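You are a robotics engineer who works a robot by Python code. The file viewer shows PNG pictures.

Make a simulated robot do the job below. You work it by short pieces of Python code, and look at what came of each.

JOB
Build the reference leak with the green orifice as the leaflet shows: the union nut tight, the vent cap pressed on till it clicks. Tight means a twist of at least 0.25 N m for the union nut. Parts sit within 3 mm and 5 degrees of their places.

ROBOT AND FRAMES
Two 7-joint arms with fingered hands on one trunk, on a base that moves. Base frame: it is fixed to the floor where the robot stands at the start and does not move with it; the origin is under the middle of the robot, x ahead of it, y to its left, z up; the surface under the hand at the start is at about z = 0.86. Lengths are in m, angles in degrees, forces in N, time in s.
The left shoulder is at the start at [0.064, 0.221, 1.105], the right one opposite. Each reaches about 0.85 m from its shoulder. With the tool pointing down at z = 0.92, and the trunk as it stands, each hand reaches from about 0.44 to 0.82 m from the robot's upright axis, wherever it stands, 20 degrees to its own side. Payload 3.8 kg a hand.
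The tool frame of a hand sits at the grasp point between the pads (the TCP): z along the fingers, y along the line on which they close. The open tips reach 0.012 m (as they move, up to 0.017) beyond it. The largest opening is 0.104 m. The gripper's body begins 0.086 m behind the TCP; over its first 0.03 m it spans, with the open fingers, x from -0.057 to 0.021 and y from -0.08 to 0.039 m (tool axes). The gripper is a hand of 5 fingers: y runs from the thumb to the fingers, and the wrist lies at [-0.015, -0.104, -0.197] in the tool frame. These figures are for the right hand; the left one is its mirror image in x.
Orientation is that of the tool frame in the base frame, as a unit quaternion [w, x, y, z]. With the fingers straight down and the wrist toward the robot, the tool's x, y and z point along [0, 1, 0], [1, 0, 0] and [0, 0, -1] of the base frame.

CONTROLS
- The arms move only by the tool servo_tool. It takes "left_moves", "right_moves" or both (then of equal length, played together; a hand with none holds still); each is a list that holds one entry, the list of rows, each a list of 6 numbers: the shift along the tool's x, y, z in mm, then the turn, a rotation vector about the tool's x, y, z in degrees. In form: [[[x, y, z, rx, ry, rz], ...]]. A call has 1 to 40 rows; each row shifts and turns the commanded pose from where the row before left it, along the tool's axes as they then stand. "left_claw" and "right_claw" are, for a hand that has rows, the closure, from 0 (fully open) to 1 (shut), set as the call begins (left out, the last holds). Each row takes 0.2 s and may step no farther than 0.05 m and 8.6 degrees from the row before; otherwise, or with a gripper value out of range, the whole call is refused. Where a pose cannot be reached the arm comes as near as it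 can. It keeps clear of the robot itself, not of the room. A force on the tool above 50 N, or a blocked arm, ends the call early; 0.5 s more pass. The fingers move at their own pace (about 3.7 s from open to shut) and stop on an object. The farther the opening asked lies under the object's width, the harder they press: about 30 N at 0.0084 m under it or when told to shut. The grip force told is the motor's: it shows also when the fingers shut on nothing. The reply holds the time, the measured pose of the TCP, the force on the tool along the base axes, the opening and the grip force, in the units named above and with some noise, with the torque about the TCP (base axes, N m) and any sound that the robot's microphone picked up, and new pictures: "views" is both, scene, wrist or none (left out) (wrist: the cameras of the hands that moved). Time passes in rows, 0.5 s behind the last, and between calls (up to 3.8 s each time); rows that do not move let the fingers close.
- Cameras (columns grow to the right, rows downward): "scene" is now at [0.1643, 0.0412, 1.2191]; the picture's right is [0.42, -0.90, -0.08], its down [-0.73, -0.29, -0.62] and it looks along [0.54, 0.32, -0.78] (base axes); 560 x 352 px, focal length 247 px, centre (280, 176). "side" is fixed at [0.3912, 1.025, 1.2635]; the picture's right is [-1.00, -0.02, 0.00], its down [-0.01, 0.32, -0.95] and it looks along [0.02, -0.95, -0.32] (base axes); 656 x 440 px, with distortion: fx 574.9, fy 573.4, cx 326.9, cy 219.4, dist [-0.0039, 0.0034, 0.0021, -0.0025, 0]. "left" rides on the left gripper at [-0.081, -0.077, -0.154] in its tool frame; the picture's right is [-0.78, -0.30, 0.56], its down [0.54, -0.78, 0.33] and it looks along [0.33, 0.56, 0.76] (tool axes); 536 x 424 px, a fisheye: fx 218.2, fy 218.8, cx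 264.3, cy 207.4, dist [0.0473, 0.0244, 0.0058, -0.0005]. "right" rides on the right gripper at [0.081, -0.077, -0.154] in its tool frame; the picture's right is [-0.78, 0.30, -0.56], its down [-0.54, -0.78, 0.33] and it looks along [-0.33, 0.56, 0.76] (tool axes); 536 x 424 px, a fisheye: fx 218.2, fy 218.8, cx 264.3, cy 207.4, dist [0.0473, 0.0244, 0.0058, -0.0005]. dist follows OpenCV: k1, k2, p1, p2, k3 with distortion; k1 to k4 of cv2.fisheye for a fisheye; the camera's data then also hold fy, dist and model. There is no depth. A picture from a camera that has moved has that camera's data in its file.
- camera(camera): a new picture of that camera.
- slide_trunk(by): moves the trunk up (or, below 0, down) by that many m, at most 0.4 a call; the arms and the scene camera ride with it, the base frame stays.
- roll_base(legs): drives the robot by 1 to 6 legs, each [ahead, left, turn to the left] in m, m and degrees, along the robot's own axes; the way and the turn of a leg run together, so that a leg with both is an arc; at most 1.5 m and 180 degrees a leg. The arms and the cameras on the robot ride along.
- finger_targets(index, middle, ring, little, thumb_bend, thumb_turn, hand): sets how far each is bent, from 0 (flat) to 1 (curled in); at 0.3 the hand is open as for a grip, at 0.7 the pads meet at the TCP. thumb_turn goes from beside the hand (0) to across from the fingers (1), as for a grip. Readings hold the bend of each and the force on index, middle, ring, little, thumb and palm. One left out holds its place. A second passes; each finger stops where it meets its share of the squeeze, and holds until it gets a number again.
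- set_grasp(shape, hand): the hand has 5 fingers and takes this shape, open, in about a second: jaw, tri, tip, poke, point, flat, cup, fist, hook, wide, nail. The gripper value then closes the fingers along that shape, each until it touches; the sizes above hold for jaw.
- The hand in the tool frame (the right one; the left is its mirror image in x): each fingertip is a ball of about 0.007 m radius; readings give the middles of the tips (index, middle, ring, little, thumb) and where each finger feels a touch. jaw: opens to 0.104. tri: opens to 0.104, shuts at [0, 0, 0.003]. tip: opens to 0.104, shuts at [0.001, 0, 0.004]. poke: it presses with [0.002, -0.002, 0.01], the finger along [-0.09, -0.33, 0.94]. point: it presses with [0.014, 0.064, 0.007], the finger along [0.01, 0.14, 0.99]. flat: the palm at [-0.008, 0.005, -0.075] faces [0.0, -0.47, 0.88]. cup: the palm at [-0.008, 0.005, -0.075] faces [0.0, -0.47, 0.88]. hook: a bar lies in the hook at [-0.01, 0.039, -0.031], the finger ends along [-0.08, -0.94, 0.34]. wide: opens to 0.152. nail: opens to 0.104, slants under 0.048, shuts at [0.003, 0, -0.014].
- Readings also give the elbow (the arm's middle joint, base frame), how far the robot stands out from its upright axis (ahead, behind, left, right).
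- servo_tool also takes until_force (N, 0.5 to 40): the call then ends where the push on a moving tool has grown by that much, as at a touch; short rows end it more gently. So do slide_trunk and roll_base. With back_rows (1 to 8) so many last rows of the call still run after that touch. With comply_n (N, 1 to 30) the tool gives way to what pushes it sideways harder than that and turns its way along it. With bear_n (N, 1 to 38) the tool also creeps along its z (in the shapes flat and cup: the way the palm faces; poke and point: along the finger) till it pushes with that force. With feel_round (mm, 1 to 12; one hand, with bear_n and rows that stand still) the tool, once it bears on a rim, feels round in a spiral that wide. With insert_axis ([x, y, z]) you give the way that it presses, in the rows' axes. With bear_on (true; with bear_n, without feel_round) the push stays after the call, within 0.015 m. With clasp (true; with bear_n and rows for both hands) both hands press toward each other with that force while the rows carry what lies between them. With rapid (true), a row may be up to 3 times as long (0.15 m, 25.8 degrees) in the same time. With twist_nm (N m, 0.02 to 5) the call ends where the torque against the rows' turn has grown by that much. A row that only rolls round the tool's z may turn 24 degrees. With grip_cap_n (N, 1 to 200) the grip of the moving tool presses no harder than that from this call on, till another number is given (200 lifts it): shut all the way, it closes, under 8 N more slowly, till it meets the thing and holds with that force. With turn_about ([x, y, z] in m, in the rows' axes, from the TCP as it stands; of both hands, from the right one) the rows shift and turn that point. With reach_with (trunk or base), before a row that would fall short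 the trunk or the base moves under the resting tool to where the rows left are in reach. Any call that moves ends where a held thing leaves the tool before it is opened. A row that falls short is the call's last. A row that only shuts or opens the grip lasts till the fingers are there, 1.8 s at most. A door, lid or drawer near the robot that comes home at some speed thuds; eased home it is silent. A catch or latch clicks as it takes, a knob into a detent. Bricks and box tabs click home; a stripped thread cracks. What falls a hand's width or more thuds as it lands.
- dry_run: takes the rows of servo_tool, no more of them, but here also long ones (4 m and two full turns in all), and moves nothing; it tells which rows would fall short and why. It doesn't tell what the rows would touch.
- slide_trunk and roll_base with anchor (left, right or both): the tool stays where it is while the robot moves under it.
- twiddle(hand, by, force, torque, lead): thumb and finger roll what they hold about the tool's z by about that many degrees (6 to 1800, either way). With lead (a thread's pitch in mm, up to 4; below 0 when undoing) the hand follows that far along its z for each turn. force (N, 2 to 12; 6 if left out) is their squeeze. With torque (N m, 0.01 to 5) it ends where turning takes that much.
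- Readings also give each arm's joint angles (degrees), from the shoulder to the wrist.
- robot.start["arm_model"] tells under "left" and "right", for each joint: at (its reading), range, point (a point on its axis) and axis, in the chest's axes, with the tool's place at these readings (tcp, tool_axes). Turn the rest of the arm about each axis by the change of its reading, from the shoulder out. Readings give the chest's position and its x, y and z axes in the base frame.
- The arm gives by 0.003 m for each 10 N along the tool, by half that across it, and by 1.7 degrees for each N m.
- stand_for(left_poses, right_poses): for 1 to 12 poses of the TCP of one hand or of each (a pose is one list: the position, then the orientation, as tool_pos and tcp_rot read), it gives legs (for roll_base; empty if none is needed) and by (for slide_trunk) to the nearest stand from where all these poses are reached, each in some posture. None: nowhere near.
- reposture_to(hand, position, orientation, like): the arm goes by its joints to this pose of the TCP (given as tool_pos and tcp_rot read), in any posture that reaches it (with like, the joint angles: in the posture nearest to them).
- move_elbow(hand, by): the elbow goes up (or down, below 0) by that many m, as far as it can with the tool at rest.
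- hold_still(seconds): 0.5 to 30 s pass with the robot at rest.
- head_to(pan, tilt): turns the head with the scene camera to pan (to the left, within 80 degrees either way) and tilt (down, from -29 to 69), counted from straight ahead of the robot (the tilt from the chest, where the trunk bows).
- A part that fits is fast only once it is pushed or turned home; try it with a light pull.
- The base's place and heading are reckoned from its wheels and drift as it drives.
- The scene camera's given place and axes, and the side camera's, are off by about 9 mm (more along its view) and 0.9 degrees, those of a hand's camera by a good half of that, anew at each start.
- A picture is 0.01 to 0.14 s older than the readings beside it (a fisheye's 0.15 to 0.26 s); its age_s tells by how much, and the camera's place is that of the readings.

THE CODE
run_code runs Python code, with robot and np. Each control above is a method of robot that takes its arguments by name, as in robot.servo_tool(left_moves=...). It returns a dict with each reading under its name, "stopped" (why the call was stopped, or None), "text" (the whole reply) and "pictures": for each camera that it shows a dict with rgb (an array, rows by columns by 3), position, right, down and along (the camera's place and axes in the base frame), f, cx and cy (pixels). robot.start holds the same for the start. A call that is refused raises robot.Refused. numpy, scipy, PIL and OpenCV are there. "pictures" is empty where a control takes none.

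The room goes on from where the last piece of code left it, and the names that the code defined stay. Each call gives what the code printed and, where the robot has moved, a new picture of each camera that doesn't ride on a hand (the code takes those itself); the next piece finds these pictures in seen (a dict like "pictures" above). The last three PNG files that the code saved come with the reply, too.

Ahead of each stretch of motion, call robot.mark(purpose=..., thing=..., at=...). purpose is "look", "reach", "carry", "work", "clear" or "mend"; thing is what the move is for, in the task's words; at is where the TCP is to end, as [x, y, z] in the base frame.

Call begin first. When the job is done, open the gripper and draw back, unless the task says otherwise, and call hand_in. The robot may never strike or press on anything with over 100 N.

Request:
begin()

```text
The code runs in /workdir/runs/start0.
time_s: 0.0
left_tool_pos: [0.3331, 0.4673, 1.2005]
left_tcp_rot: [0.0, 0.707, 0.707, 0.0]
left_force: [0.5, 0.2, -0.1]
left_wrist_torque: [-0.04, 0.01, -0.01]
left_gripper_width: 0.1037
left_finger_force: 0.1
left_shape: jaw
left_bend: [0.3, 0.3, 0.3, 0.3, 0.3, 0.97]
left_finger forces: [0.0, 0.0, 0.1, 0.1, 0.0, 0.1]
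left_fingertips: [[-0.0058, 0.058, 0.0029], [0.0111, 0.0589, 0.0047], [0.0281, 0.0601, -0.0002], [0.043, 0.0567, -0.0195], [0.0003, -0.0588, 0.0017]]
left_joint angles: [8.5, 85.3, 64.6, 105.0, 93.1, -115.2, 11.9]
left_elbow: [0.075, 0.5128, 1.1083]
right_tool_pos: [0.4274, 0.0585, 1.1456]
right_tcp_rot: [0.0, 0.707, 0.707, 0.0]
right_force: [-0.2, -0.3, 0.3]
right_wrist_torque: [0.02, 0.0, -0.04]
right_gripper_width: 0.1038
right_finger_force: 0.0
right_shape: jaw
right_bend: [0.3, 0.3, 0.3, 0.3, 0.3, 0.97]
right_finger forces: [0.1, 0.0, 0.0, 0.0, 0.0, 0.0]
right_fingertips: [[0.0065, 0.0583, 0.0028], [-0.0105, 0.0588, 0.0039], [-0.0277, 0.0583, -0.0004], [-0.0429, 0.0572, -0.0189], [-0.0003, -0.0588, 0.0023]]
right_joint angles: [120.5, 13.1, -67.4, 101.6, -103.8, 110.9, -97.4]
right_elbow: [0.3334, -0.2599, 1.2148]
trunk travel left (down, up): [-0.187, 0.269]
robot x, y, heading: [0.0017, 0.0, -0.1]
stands out: [0.503, 0.318, 0.571, 0.323]
chest position: [0.0243, 0.0001, 1.1113]
chest axes: [[0.9819, 0.0, -0.1894], [0.0, 1.0, -0.0001], [0.1894, 0.0001, 0.9819]]
head pan, tilt: [25.4, 41.7]
at 0 s; pictures: scene, side
```

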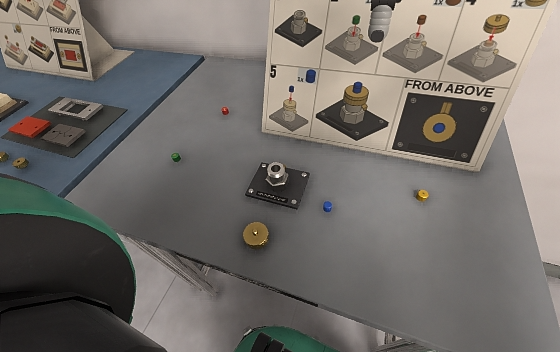

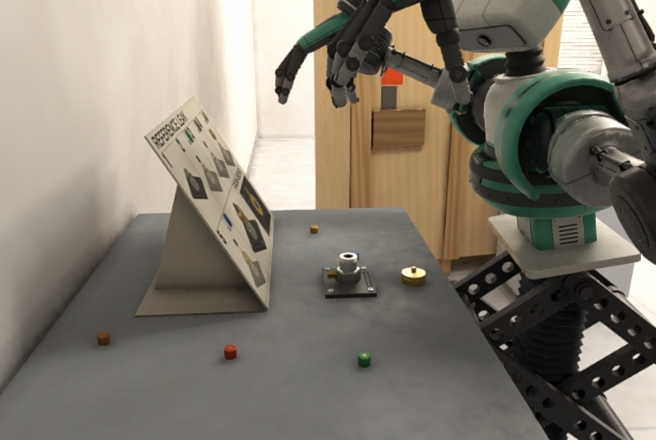

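```python
import numpy as np, cv2
from PIL import Image
print(robot.start.keys())
print(robot.start['arm_model'])
P=robot.start['pictures']
for k,v in P.items():
    print(k,{a:(b if a!='rgb' else b.shape) for a,b in v.items()})
def save(p,name,box=None,s=2):
    im=p['rgb'] if isinstance(p,dict) else p
    if box: im=im[box[1]:box[3],box[0]:box[2]]
    im=cv2.resize(np.ascontiguousarray(im),None,fx=s,fy=s,interpolation=cv2.INTER_CUBIC)
    Image.fromarray(im).save(name)
save(P['scene'],'a.png',s=3)
save(P['side'],'b.png',(60,80,460,400),s=4)
```

```text
dict_keys(['stopped', 'text', 'time_s', 'left_tool_pos', 'left_tcp_rot', 'left_force', 'left_wrist_torque', 'left_gripper_width', 'left_finger_force', 'left_shape', 'left_bend', 'left_finger forces', 'left_fingertips', 'left_joint angles', 'left_elbow', 'right_tool_pos', 'right_tcp_rot', 'right_force', 'right_wrist_torque', 'right_gripper_width', 'right_finger_force', 'right_shape', 'right_bend', 'right_finger forces', 'right_fingertips', 'right_joint angles', 'right_elbow', 'trunk travel left (down, up)', 'robot x, y, heading', 'stands out', 'chest position', 'chest axes', 'head pan, tilt', 'pictures', 'arm_model'])
{'left': {'at': [8.46, 85.3, 64.65, 104.98, 93.1, -115.17, 11.86], 'range': [[-66.0, 170.0], [-23.0, 147.0], [-147.0, 147.0], [2.0, 144.0], [-164.0, 164.0], [-115.0, 115.0], [-172.0, 172.0]], 'point': [[0.0397, 0.1519, 0.0002], [0.0397, 0.2209, 0.0002], [0.0408, 0.3083, -0.0068], [0.0518, 0.5142, 0.0049], [0.0835, 0.5237, 0.1087], [0.1455, 0.4821, 0.3189], [0.1863, 0.4821, 0.2821]], 'axis': [[0.0, -1.0, -0.0001], [0.9891, 0.0, 0.1473], [-0.012, -0.9967, 0.0809], [0.9567, -0.035, -0.289], [-0.2779, 0.1862, -0.9424], [-0.1384, -0.9786, -0.1525], [-0.7422, 0.0005, 0.6702]], 'slides': [False, False, False, False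, False, False, False], 'tcp': [0.2854, 0.4671, 0.145], 'tool_axes': [[0.0007, 1.0, 0.0], [0.9819, -0.0007, 0.1894], [0.1894, -0.0001, -0.9819]]}, 'right': {'at': [120.51, 13.08, -67.43, 101.63, -103.84, 110.87, -97.41], 'range': [[-66.0, 170.0], [-23.0, 147.0], [-147.0, 147.0], [2.0, 144.0], [-164.0, 164.0], [-115.0, 115.0], [-172.0, 172.0]], 'point': [[0.0397, -0.1522, 0.0002], [0.0397, -0.2213, 0.0002], [0.1132, -0.2411, 0.0435], [0.2843, -0.2607, 0.1576], [0.2892, -0.1647, 0.209], [0.2482, 0.042, 0.2821], [0.289, 0.042, 0.2453]], 'axis': [[0.0, -1.0, -0.0001], [0.5079, 0.0001, -0.8614], [0.8391, -0.2263, 0.4947], [-0.5438, -0.374, 0.7513], [-0.1838, 0.9266, 0.3281], [-0.665, 0.1286, -0.7357], [0.7419, 0.0002, -0.6706]], 'slides': [False, False, False, False, False, False, False], 'tcp': [0.388, 0.057, 0.1082], 'tool_axes': [[-0.0003, 1.0, -0.0001], [0.982, 0.0004, 0.1889], [0.1889, 0.0, -0.982]]}}
scene {'position': array([0.1643, 0.0412, 1.2191]), 'right': array([ 0.4212, -0.9033, -0.0811]), 'down': array([-0.7313, -0.2854, -0.6195]), 'along': array([ 0.5364,  0.3202, -0.7808]), 'f': 247.0, 'cx': 280.0, 'cy': 176.0, 'age_s': 0.033, 'rgb': (352, 560, 3)}
right {'position': array([0.3503, 0.1394, 1.2992]), 'right': array([ 0.2968, -0.7762,  0.5563]), 'down': array([-0.7772, -0.5349, -0.3317]), 'along': array([ 0.555 , -0.3338, -0.7619]), 'f': 218.2, 'cx': 264.3, 'cy': 207.4, 'fy': 218.8, 'dist': array([ 0.0473,  0.0244,  0.0058, -0.0005]), 'model': 'fisheye', 'age_s': 0.203, 'rgb': (424, 536, 3)}
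left {'position': array([0.2566, 0.3863, 1.3554]), 'right': array([-0.2958, -0.7773, -0.5552]), 'down': array([-0.7771,  0.5338, -0.3333]), 'along': array([ 0.5555,  0.3328, -0.762 ]), 'f': 218.2, 'cx': 264.3, 'cy': 207.4, 'fy': 218.8, 'dist': array([ 0.0473,  0.0244,  0.0058, -0.0005]), 'model': 'fisheye', 'age_s': 0.191, 'rgb': (424, 536, 3)}
side {'position': array([0.3912, 1.025 , 1.2635]), 'right': array([-0.9998, -0.0194,  0.    ]), 'down': array([-0.0062,  0.321 , -0.9471]), 'along': array([ 0.0184, -0.9469, -0.3211]), 'f': 574.9, 'cx': 326.9, 'cy': 219.4, 'fy': 573.4, 'dist': array([-0.0039,  0.0034,  0.0021, -0.0025,  0.    ]), 'model': 'radial', 'age_s': 0.088, 'rgb': (440, 656, 3)}
at 0 s; pictures: a.png, b.png
```

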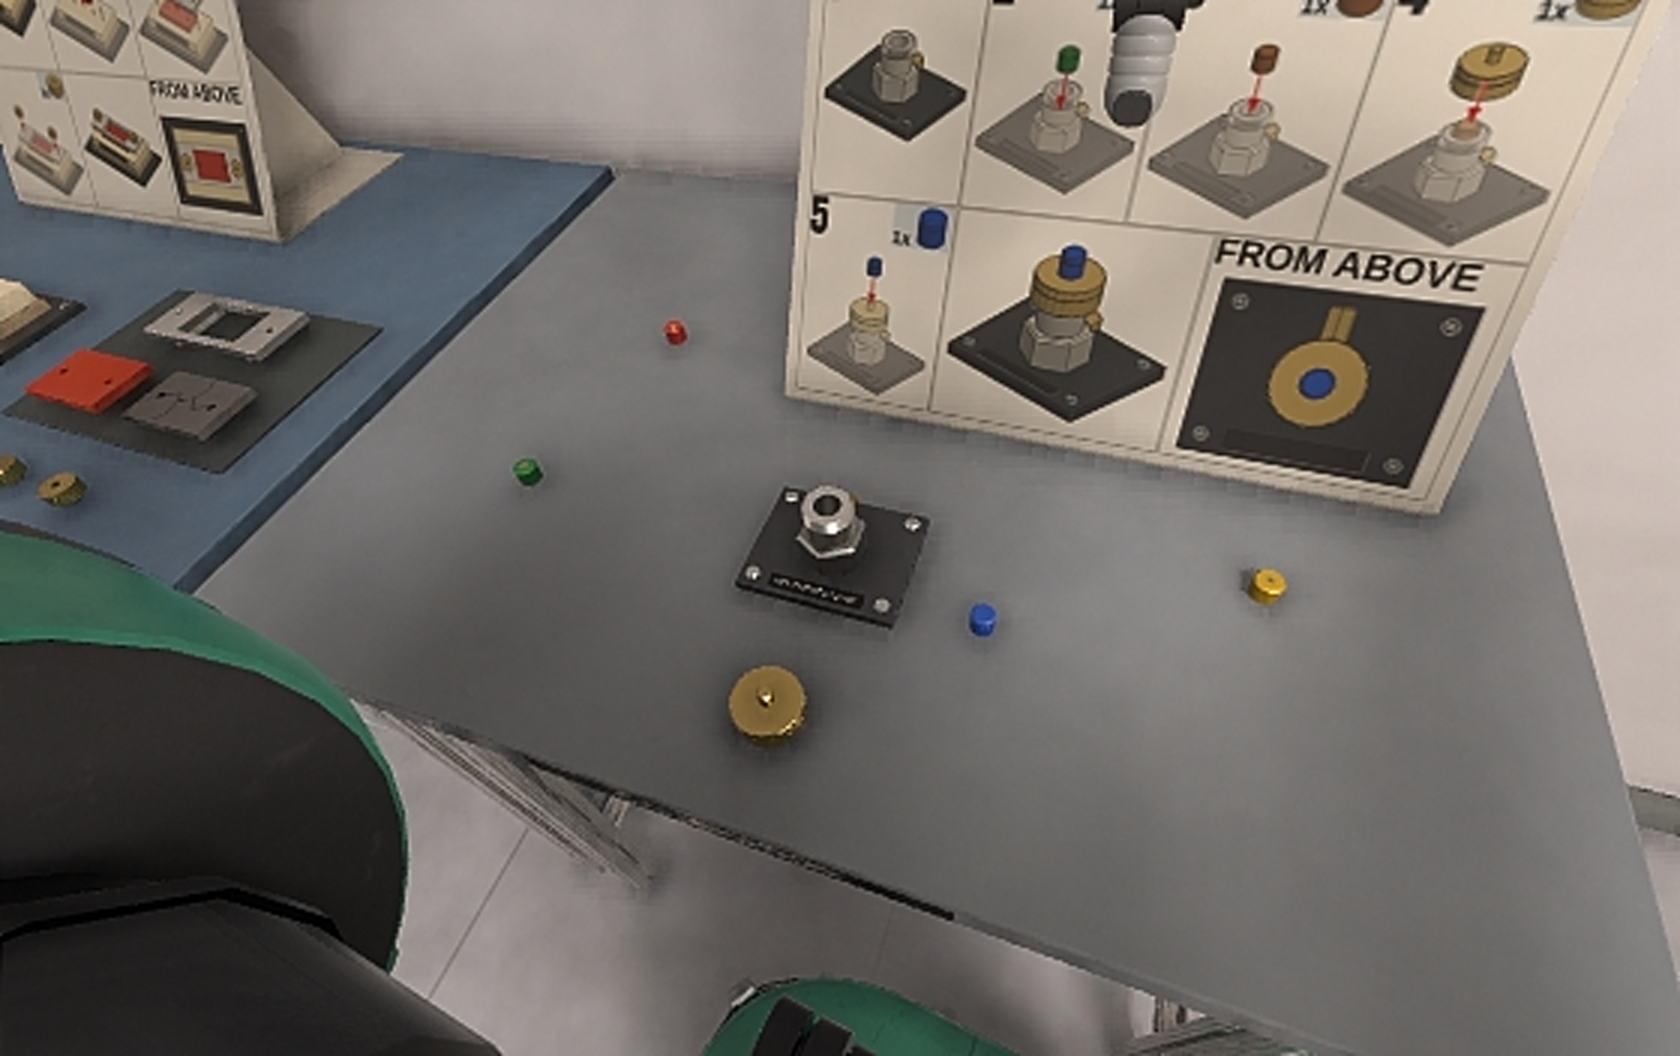

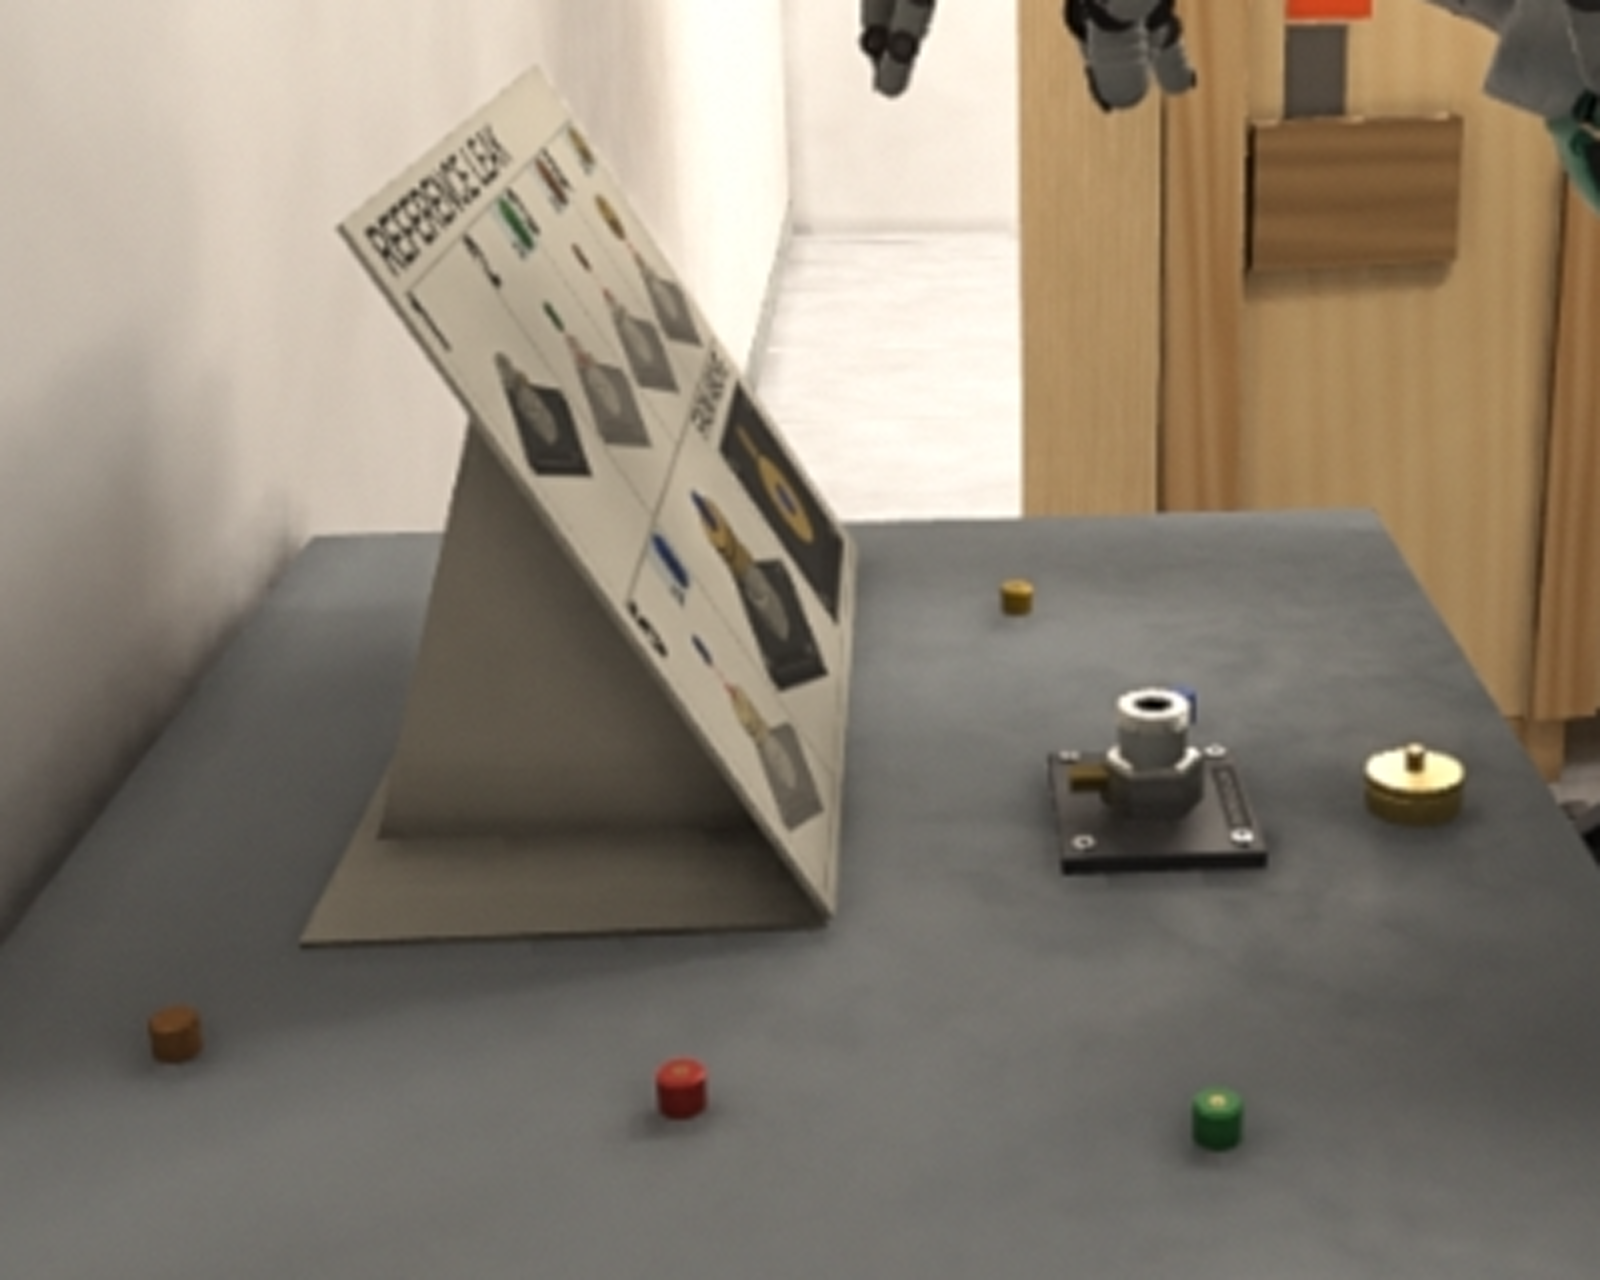

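```python
save(P['left'],'a.png',s=3)
save(P['right'],'b.png',s=3)
```

```text
at 0 s; pictures: a.png, b.png
```

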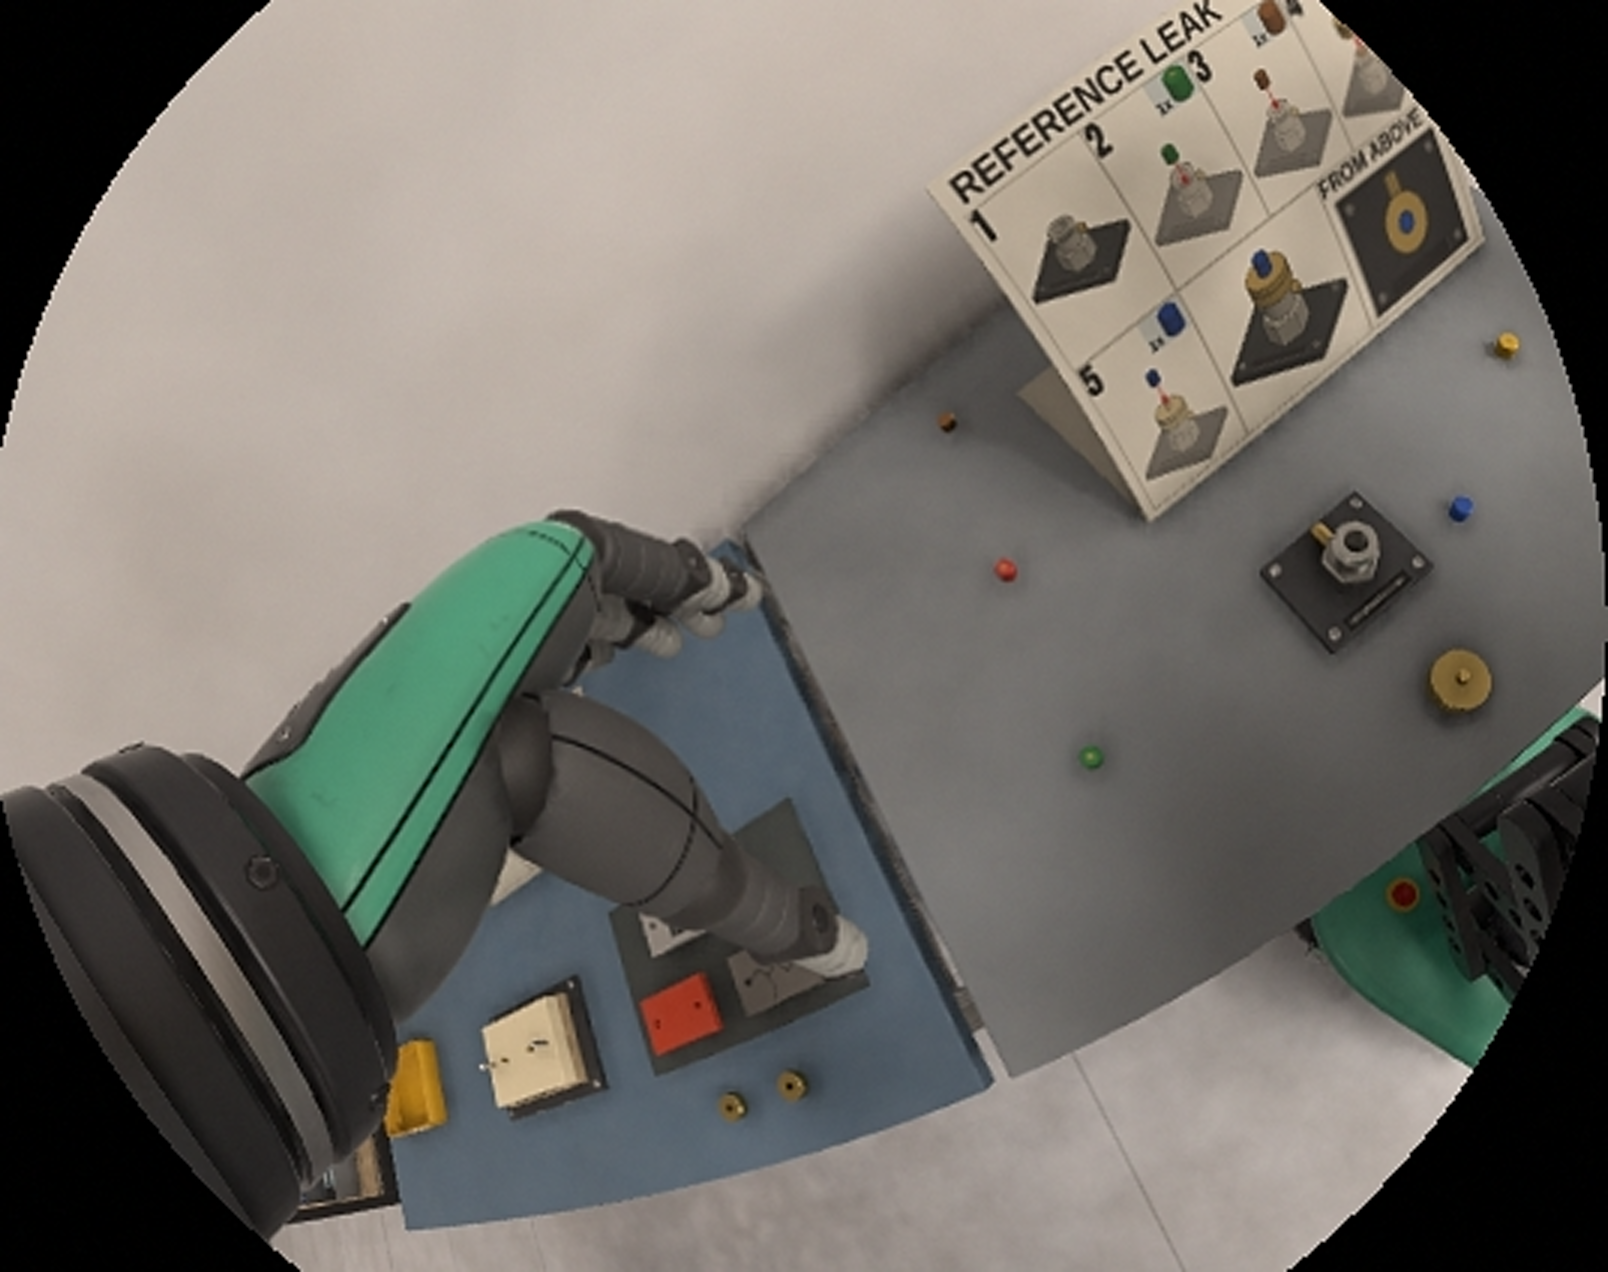

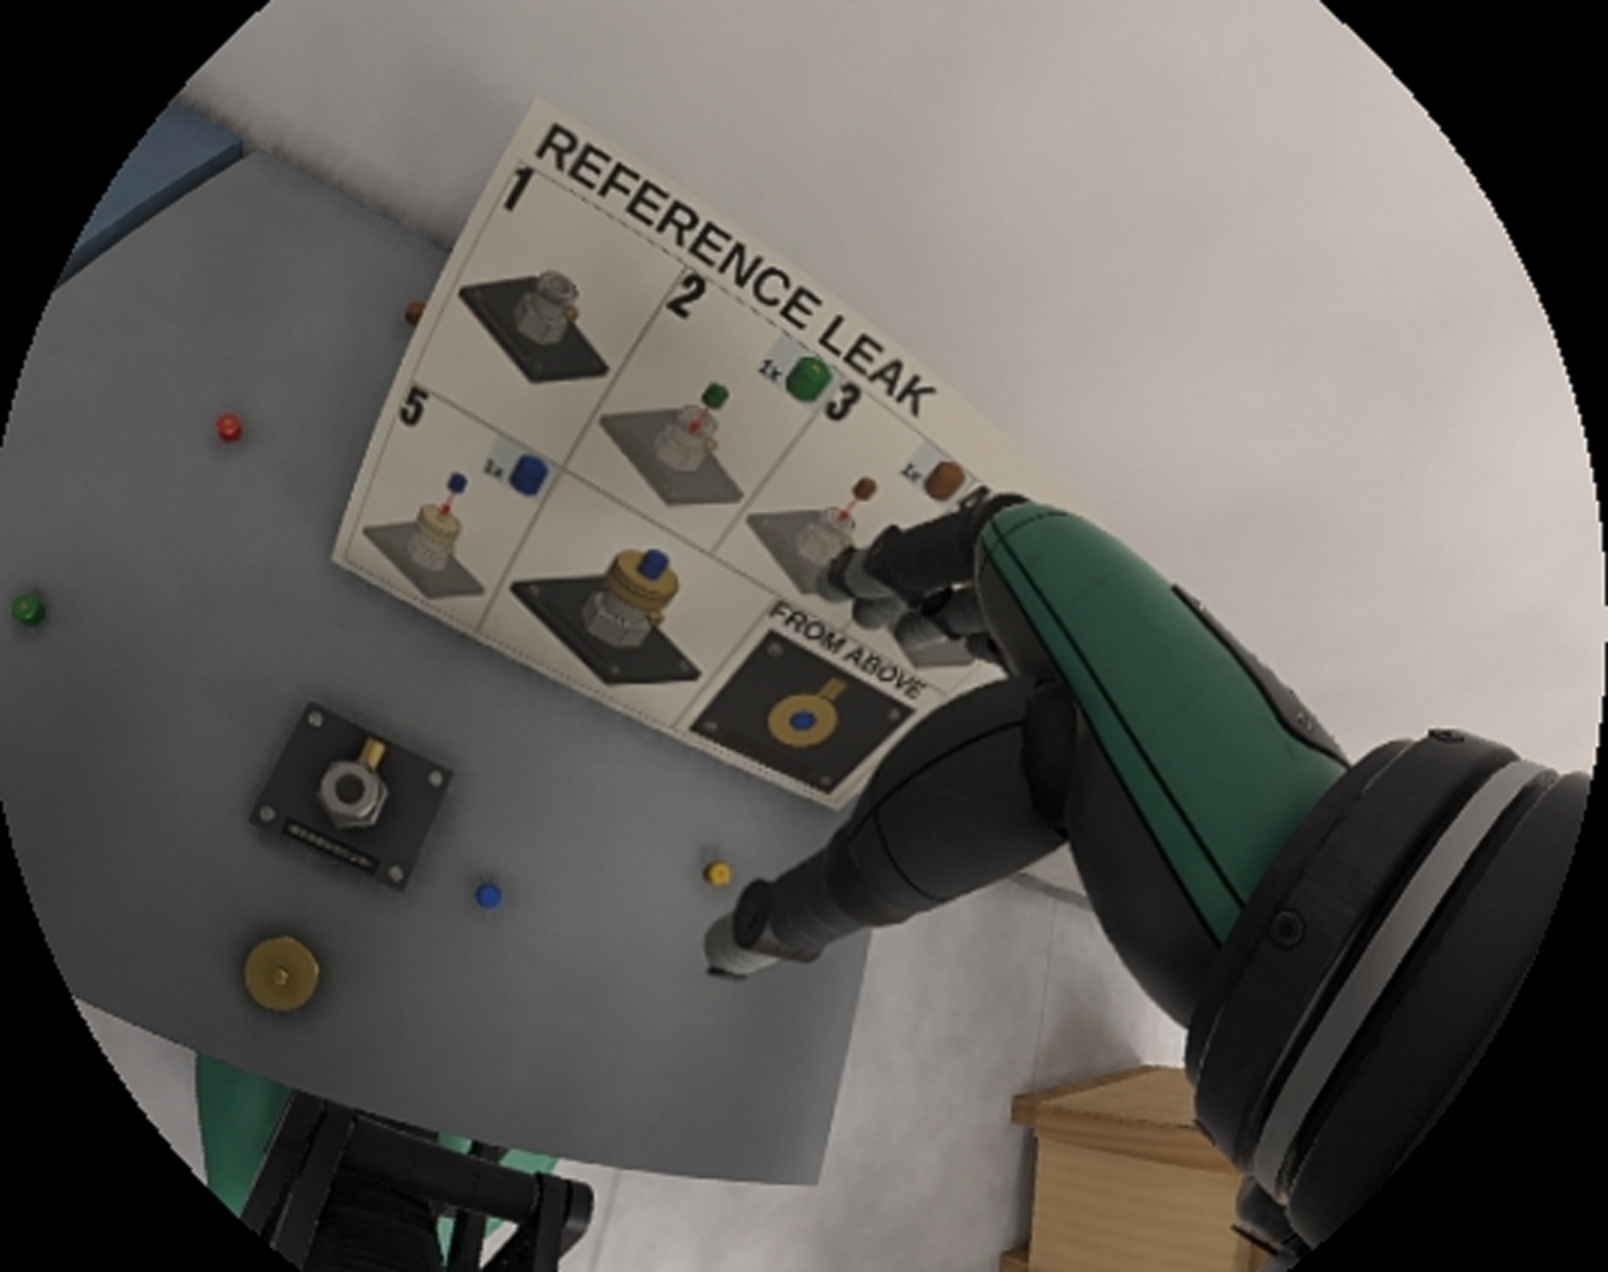

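```python
from scipy.spatial.transform import Rotation as Rot
from scipy.optimize import least_squares
def grab(cam,n=6):
    ps=[robot.camera(camera=cam)['pictures'][cam] for _ in range(n)]
    p=dict(ps[-1]); p['rgb']=np.mean([q['rgb'].astype(float) for q in ps],0).round().astype(np.uint8)
    for k in ['position','right','down','along']: p[k]=np.mean([q[k] for q in ps],0)
    return p
def camR(p):
    M=np.array([p['right'],p['down'],p['along']]).T
    u,s,vt=np.linalg.svd(M); return u@vt
def projc(p,Xc):
    Xc=np.atleast_2d(Xc).astype(float)
    fx=p['f'];fy=p.get('fy',fx);m=p.get('model')
    if m=='fisheye':
        r=np.hypot(Xc[:,0],Xc[:,1]);th=np.arctan2(r,Xc[:,2]);k=p['dist']
        td=th*(1+k[0]*th**2+k[1]*th**4+k[2]*th**6+k[3]*th**8)
        x=Xc[:,0]/r*td;y=Xc[:,1]/r*td
    else:
        x=Xc[:,0]/Xc[:,2];y=Xc[:,1]/Xc[:,2]
        if m=='radial':
            k1,k2,p1,p2,k3=p['dist'];r2=x*x+y*y;d=1+k1*r2+k2*r2**2+k3*r2**3
            x,y=x*d+2*p1*x*y+p2*(r2+2*x*x),y*d+p1*(r2+2*y*y)+2*p2*x*y
    return np.stack([fx*x+p['cx'],fy*y+p['cy']],1)
def proj(p,X):
    return projc(p,(np.atleast_2d(X)-p['position'])@camR(p))
def ray(p,uv):
    fx=p['f'];fy=p.get('fy',fx);m=p.get('model')
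    x=(uv[0]-p['cx'])/fx;y=(uv[1]-p['cy'])/fy
    if m=='fisheye':
        td=np.hypot(x,y);th=td;k=p['dist']
        for _ in range(40): th=th-(th*(1+k[0]*th**2+k[1]*th**4+k[2]*th**6+k[3]*th**8)-td)/(1+3*k[0]*th**2+5*k[1]*th**4+7*k[2]*th**6+9*k[3]*th**8)
        d=np.array([x/td*np.sin(th),y/td*np.sin(th),np.cos(th)])
    else:
        if m=='radial':
            x,y=cv2.undistortPoints(np.array([[uv]],float),np.array([[fx,0,p['cx']],[0,fy,p['cy']],[0,0,1]]),np.array(p['dist']))[0,0]
        d=np.array([x,y,1.]);d/=np.linalg.norm(d)
    return camR(p)@d
def onz(p,uv,z):
    d=ray(p,uv);return p['position']+d*(z-p['position'][2])/d[2]
def tri(obs):
    A=np.zeros((3,3));b=np.zeros(3)
    for p,uv in obs:
        d=ray(p,uv);M=np.eye(3)-np.outer(d,d);A+=M;b+=M@p['position']
    X=np.linalg.solve(A,b);return X,[ (proj(p,X)[0]-uv).round(1) for p,uv in obs]
G={c:grab(c) for c in ['scene','side','left','right']}
r=robot.camera(camera='side');print(r['text'])
def tiles(items,name,h=16,s=10,cols=5,gam=1.0):
    out=[]
    for p,uv,lab in items:
        im=np.pad(p['rgb'],((h+50,h+50),(h+50,h+50),(0,0)))
        u,v=int(round(uv[0])),int(round(uv[1]))
        t=im[v+50:v+50+2*h,u+50:u+50+2*h]
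        t=(255*(t/255.)**gam).astype(np.uint8)
        t=cv2.resize(t,None,fx=s,fy=s,interpolation=cv2.INTER_CUBIC)
        c=(int((uv[0]-u+h+.5)*s),int((uv[1]-v+h+.5)*s))
        cv2.drawMarker(t,c,(255,0,255),cv2.MARKER_CROSS,8,1)
        cv2.putText(t,f'{lab} {uv[0]:.1f},{uv[1]:.1f}',(3,14),0,0.5,(255,255,0),1)
        out.append(t)
    while len(out)%cols: out.append(np.zeros_like(out[0]))
    Image.fromarray(np.vstack([np.hstack(out[i:i+cols]) for i in range(0,len(out),cols)])).save(name)
f3=lambda x,y:((x+.5)/3-.5,(y+.5)/3-.5)
f4=lambda x,y:((x+.5)/4-.5+60,(y+.5)/4-.5+80)
OB={'green':{'scene':f3(527,471),'side':f4(1217,1119),'left':f3(1091,757),'right':f3(28,608)},
'red':{'scene':f3(675,332),'side':f4(681,1088),'left':f3(1005,570),'right':f3(229,427)},
'brown':{'side':f4(175,1034),'left':f3(947,421)},
'yellow':{'scene':f3(1267,586),'side':f4(1016,597),'left':f3(1507,346),'right':f3(718,873)},
'blue':{'scene':f3(982,620),'left':f3(1461,508),'right':f3(488,895)},
'hole':{'scene':f3(826,504),'side':f4(1153,704),'left':f3(1356,541),'right':f3(347,790)},
'nuttop':{'scene':f3(765,693),'side':f4(1415,748),'left':f3(1464,676),'right':f3(280,977)}}
for k,o in OB.items():
    X,e=tri([(G[c],uv) for c,uv in o.items()]);print(k,X.round(4),e)
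tiles([(G[c],uv,k+c[:2]) for k,o in OB.items() for c,uv in o.items()],'a.png',h=18,s=9)
```

```text
taken
green [0.3629 0.4092 0.871 ] [array([-5.1,  2.1]), array([-4.4,  1.2]), array([ 3. , -2.2]), array([ 0. , -1.9])]
red [0.5304 0.3941 0.8712] [array([-2.6,  0.7]), array([-3.7,  0.9]), array([ 2.8, -1.3]), array([-0.4, -1. ])]
brown [0.6968 0.3691 0.8774] [array([-1.5, -1.2]), array([0.4, 0.7])]
yellow [ 0.44   -0.0479  0.881 ] [array([2.3, 2.5]), array([-0.8, -0.6]), array([ 0.9, -2.2]), array([-4. , -1.2])]
blue [0.3653 0.0841 0.8766] [array([-0.2,  3.3]), array([ 1.2, -2.8]), array([-2.6, -2.3])]
hole [0.3775 0.1808 0.9164] [array([-2.4,  3.2]), array([-2. ,  0.2]), array([ 2.4, -2.3]), array([-1.4, -2.4])]
nuttop [0.2729 0.1685 0.8924] [array([-4.5,  5.8]), array([-3. ,  0.5]), array([ 2.9, -3.9]), array([-2.5, -2.8])]
at 0 s; pictures: a.png
```

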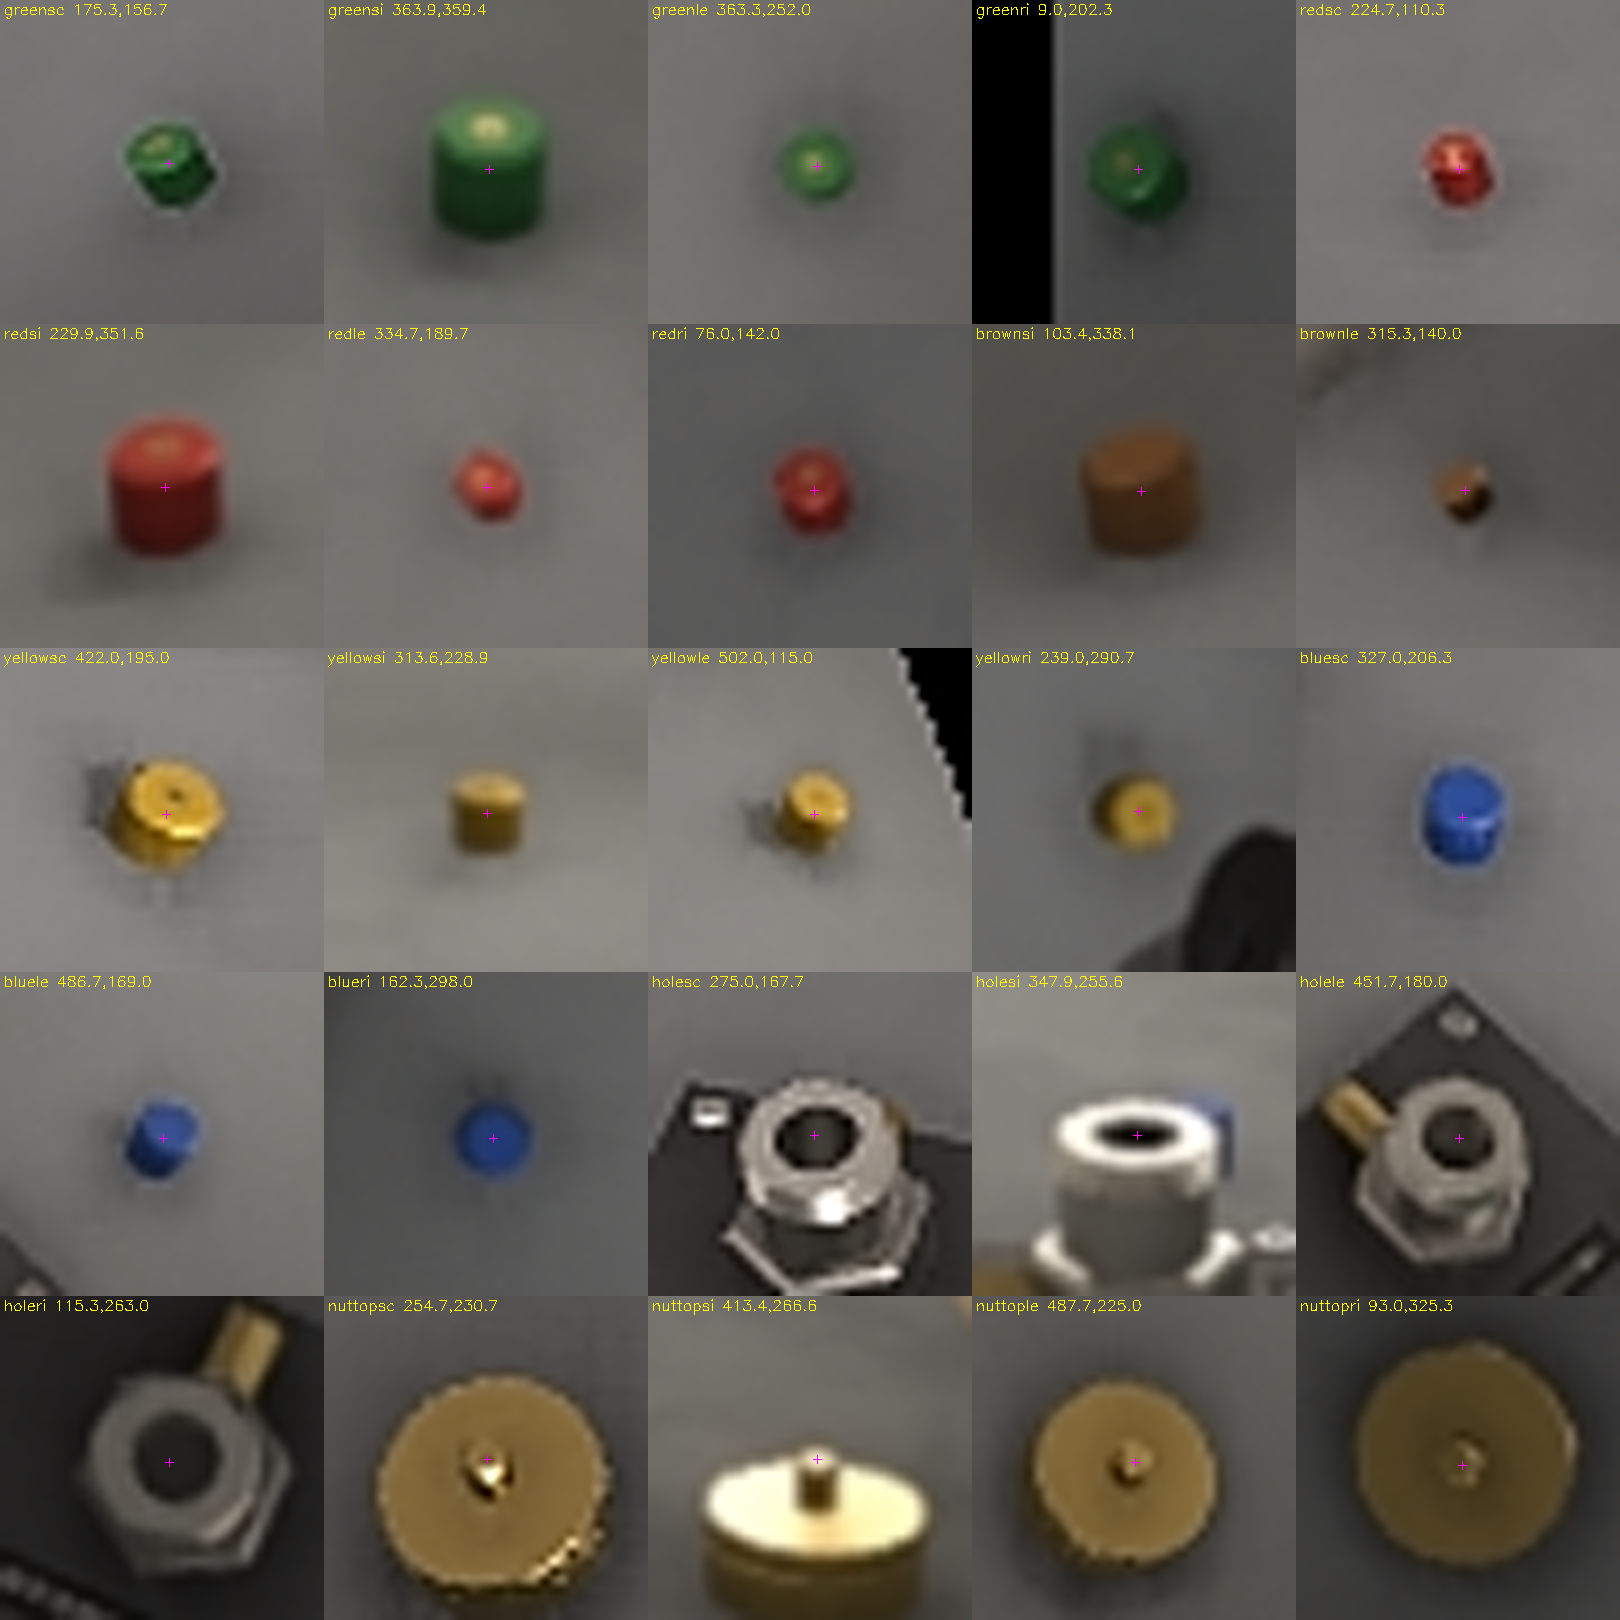

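```python
OB={'green':{'scene':(176.2,156.6),'side':(363.9,359.2),'left':(363.3,252.0),'right':(9.0,202.8)},
'red':{'scene':(224.7,110.4),'side':(229.9,351.6),'left':(334.8,189.4),'right':(75.9,142.1)},
'brown':{'side':(103.4,338.1),'left':(315.3,140.3)},
'yellow':{'scene':(422.1,195.2),'side':(313.7,229.0),'left':(502.0,114.9),'right':(238.6,290.7)},
'blue':{'scene':(327.1,206.1),'left':(486.6,169.1),'right':(162.4,298.1)},
'hole':{'scene':(275.2,168.0),'side':(347.9,255.5),'left':(451.6,180.0),'right':(116.1,262.5)},
'nuttop':{'scene':(254.5,230.9),'side':(413.4,266.6),'left':(487.7,224.8),'right':(93.1,325.2)},
's_fl':{'scene':f3(792,497),'side':f4(1084,842),'left':f3(1273,570),'right':f3(315,718)},
's_fr':{'scene':f3(913,524),'side':f4(1069,755),'left':f3(1356,503),'right':f3(435,778)},
's_nl':{'scene':f3(753,572),'side':f4(1243,836),'left':f3(1334,633),'right':f3(267,814)},
's_nr':{'scene':f3(882,605),'side':f4(1215,750),'left':f3(1418,562),'right':f3(395,874)},
'l_bl':{'scene':f3(786,395),'side':f4(831,920),'left':f3(1151,520),'right':f3(332,559)},
'l_br':{'scene':f3(1438,513),'left':f3(1484,240),'right':f3(836,809)},
'l_tl':{'side':f4(342,222),'left':f3(928,187),'right':f3(537,97)},
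}
tiles([(G[c],uv,k+c[:2]) for k,o in OB.items() for c,uv in o.items() if k[1]=='_'],'a.png',h=14,s=9,cols=6)
```

```text
at 0 s; pictures: a.png
```

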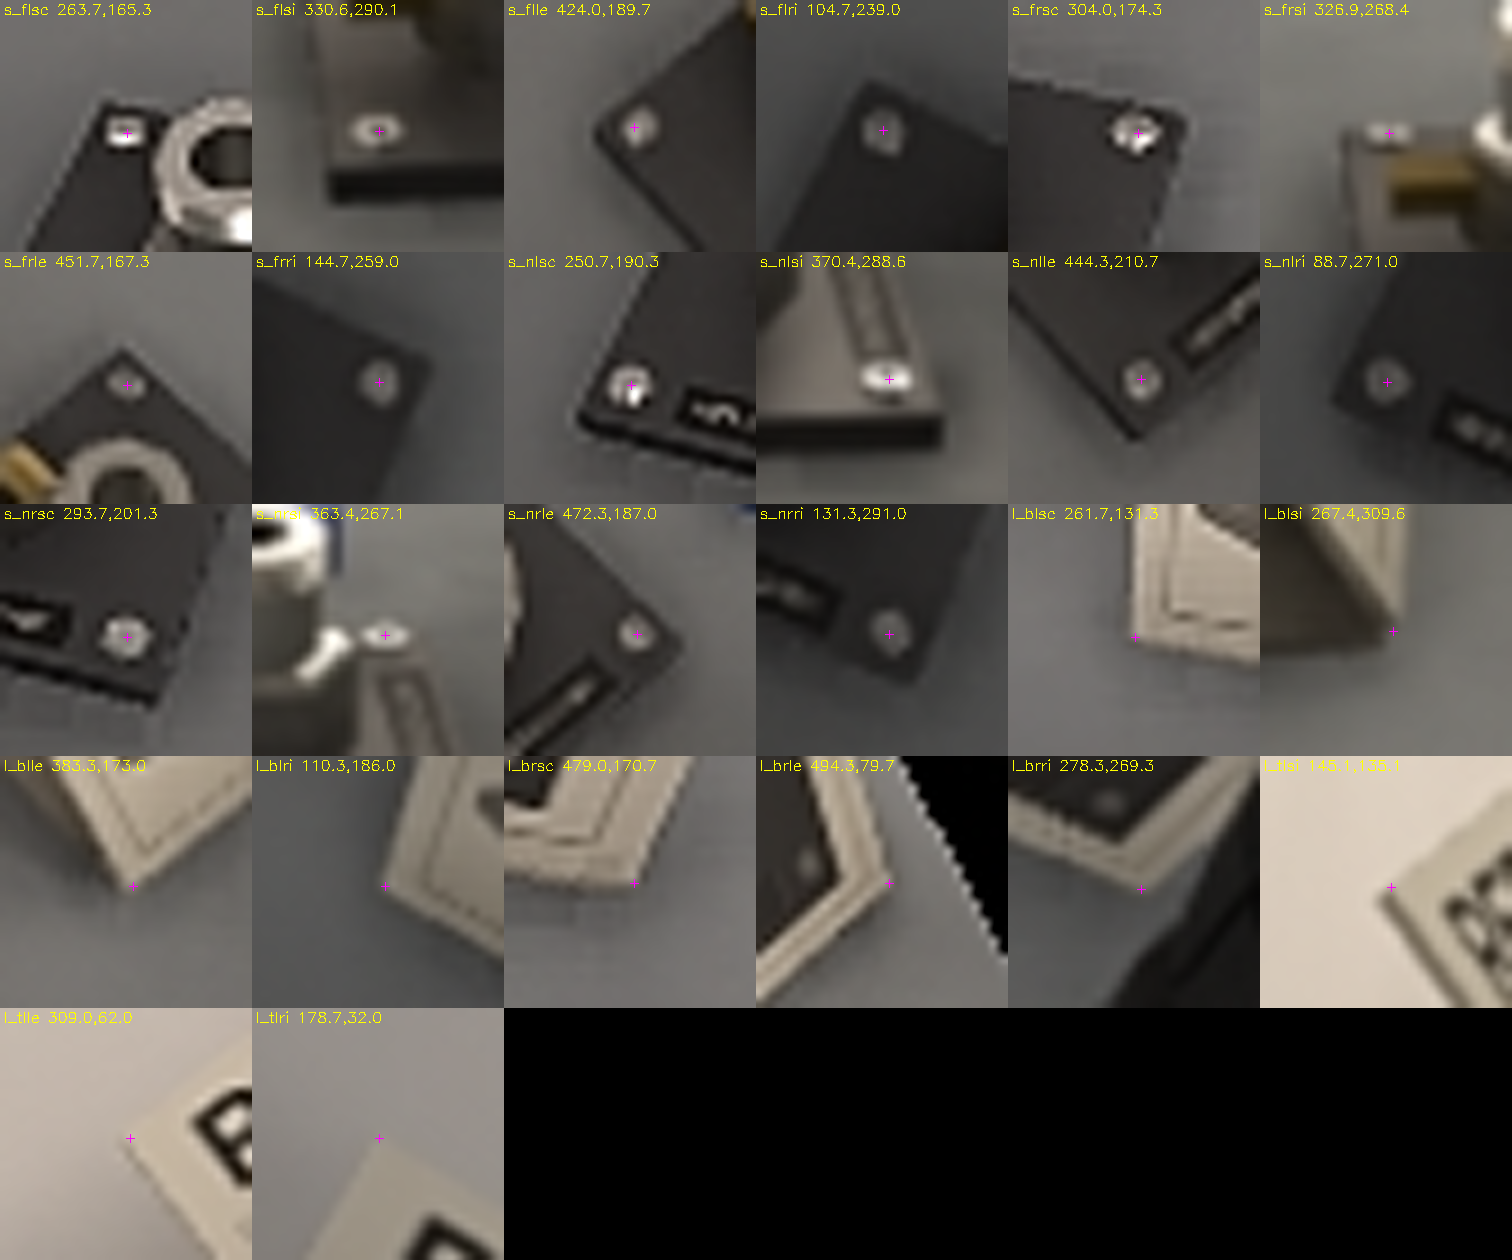

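```python
OB['s_fl']['scene']=(263.5,165.0);OB['s_fl']['left']=(424.3,189.7);OB['s_fr']['scene']=(303.8,174.1);OB['s_nl']['side']=(370.0,288.5);OB['s_nr']['left']=(472.0,187.0)
OB['l_bl']['side']=(267.7,309.3);OB['l_tl']['left']=(308.3,62.2)
CAMS=['scene','side','left','right']
def corr(p,d):
    q=dict(p);R=camR(p);q['position']=p['position']+R@d[:3]
    R2=R@Rot.from_rotvec(d[3:]).as_matrix();q['right'],q['down'],q['along']=R2.T;return q
SIG={'scene':np.array([.005,.005,.008,.009,.009,.009]),'side':np.array([.005,.005,.008,.009,.009,.009]),'left':np.array([.003,.003,.004,.005,.005,.005]),'right':np.array([.003,.003,.004,.005,.005,.005])}
names=list(OB)
X0=np.array([tri([(G[c],uv) for c,uv in OB[k].items()])[0] for k in names])
def res(x):
    D={c:x[6*i:6*i+6] for i,c in enumerate(CAMS)};X=dict(zip(names,x[24:].reshape(-1,3)))
    Q={c:corr(G[c],D[c]) for c in CAMS};r=[]
    for k in names:
        for c,uv in OB[k].items(): r+=list((proj(Q[c],X[k])[0]-uv)/(0.6 if k[0]=='l' else 0.25))
    for c in CAMS: r+=list(D[c]/SIG[c])
    for k in ['red','yellow','brown']: r.append((X[k][2]-X['green'][2])/0.0005)
    for k in ['s_fr','s_nl','s_nr']: r.append((X[k][2]-X['s_fl'][2])/0.0003)
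    return np.array(r)
s=least_squares(res,np.r_[np.zeros(24),X0.ravel()])
print(s.cost,len(s.fun)); 
D={c:s.x[6*i:6*i+6] for i,c in enumerate(CAMS)};XX=dict(zip(names,s.x[24:].reshape(-1,3)))
cov=np.linalg.inv(s.jac.T@s.jac);sd=np.sqrt(np.diag(cov))
for c in CAMS: print(c,(D[c][:3]*1000).round(1),np.degrees(D[c][3:]).round(2))
for i,k in enumerate(names): print(k,XX[k].round(4),sd[24+3*i:27+3*i].round(4))
def qR(q): return Rot.from_quat([q[1],q[2],q[3],q[0]]).as_matrix()
def Rq(R):
    q=Rot.from_matrix(R).as_quat();return [float(q[3]),float(q[0]),float(q[1]),float(q[2])]
def tips(r,h): return np.array(r[h+'_tool_pos'])+np.array(r[h+'_fingertips'])@qR(r[h+'_tcp_rot']).T
S=robot.start
it=[]
for c,h in [('side','left'),('side','right'),('scene','right'),('left','left'),('right','right')]:
    for i in [0,1,4]:
        uv=proj(corr(G[c],D[c]),tips(S,h)[i])[0]
        if 0<uv[0]<G[c]['rgb'].shape[1] and 0<uv[1]<G[c]['rgb'].shape[0]: it.append((G[c],uv,c+h[0]+str(i)))
tiles(it,'a.png',h=25,s=6,gam=0.7)
```

```text
21.43277297568684 132
scene [ -2.1   4.2 -21.9] [-0.42 -0.26  0.26]
side [-3.5 -2.3 -6.3] [-0.48 -0.05  0.21]
left [ 3.7 -2.6 -0.5] [-0.29  0.05 -0.25]
right [-4.1 -2.6  0.6] [-0.03 -0.08  0.22]
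green [0.3618 0.4126 0.8687] [0.0023 0.0024 0.0039]
red [0.5311 0.3977 0.8689] [0.0029 0.0025 0.0039]
brown [0.7046 0.3666 0.8688] [0.004  0.0027 0.0039]
yellow [ 0.4435 -0.0558  0.8688] [0.0028 0.0037 0.0039]
blue [0.3645 0.0828 0.8695] [0.0024 0.0028 0.004 ]
hole [0.3784 0.1821 0.9114] [0.0023 0.0023 0.0036]
nuttop [0.2713 0.1693 0.8862] [0.0023 0.0024 0.0038]
s_fl [0.4059 0.2258 0.8714] [0.0024 0.0023 0.0039]
s_fr [0.4127 0.144  0.8714] [0.0025 0.0025 0.0039]
s_nl [0.3441 0.2198 0.8713] [0.0023 0.0023 0.0039]
s_nr [0.3511 0.1384 0.8714] [0.0024 0.0025 0.0039]
l_bl [0.4974 0.2777 0.8655] [0.0028 0.0024 0.004 ]
l_br [ 0.5337 -0.139   0.8666] [0.0038 0.0047 0.0047]
l_tl [0.6458 0.2911 1.1261] [0.0035 0.0024 0.0026]
at 0 s; pictures: a.png
```

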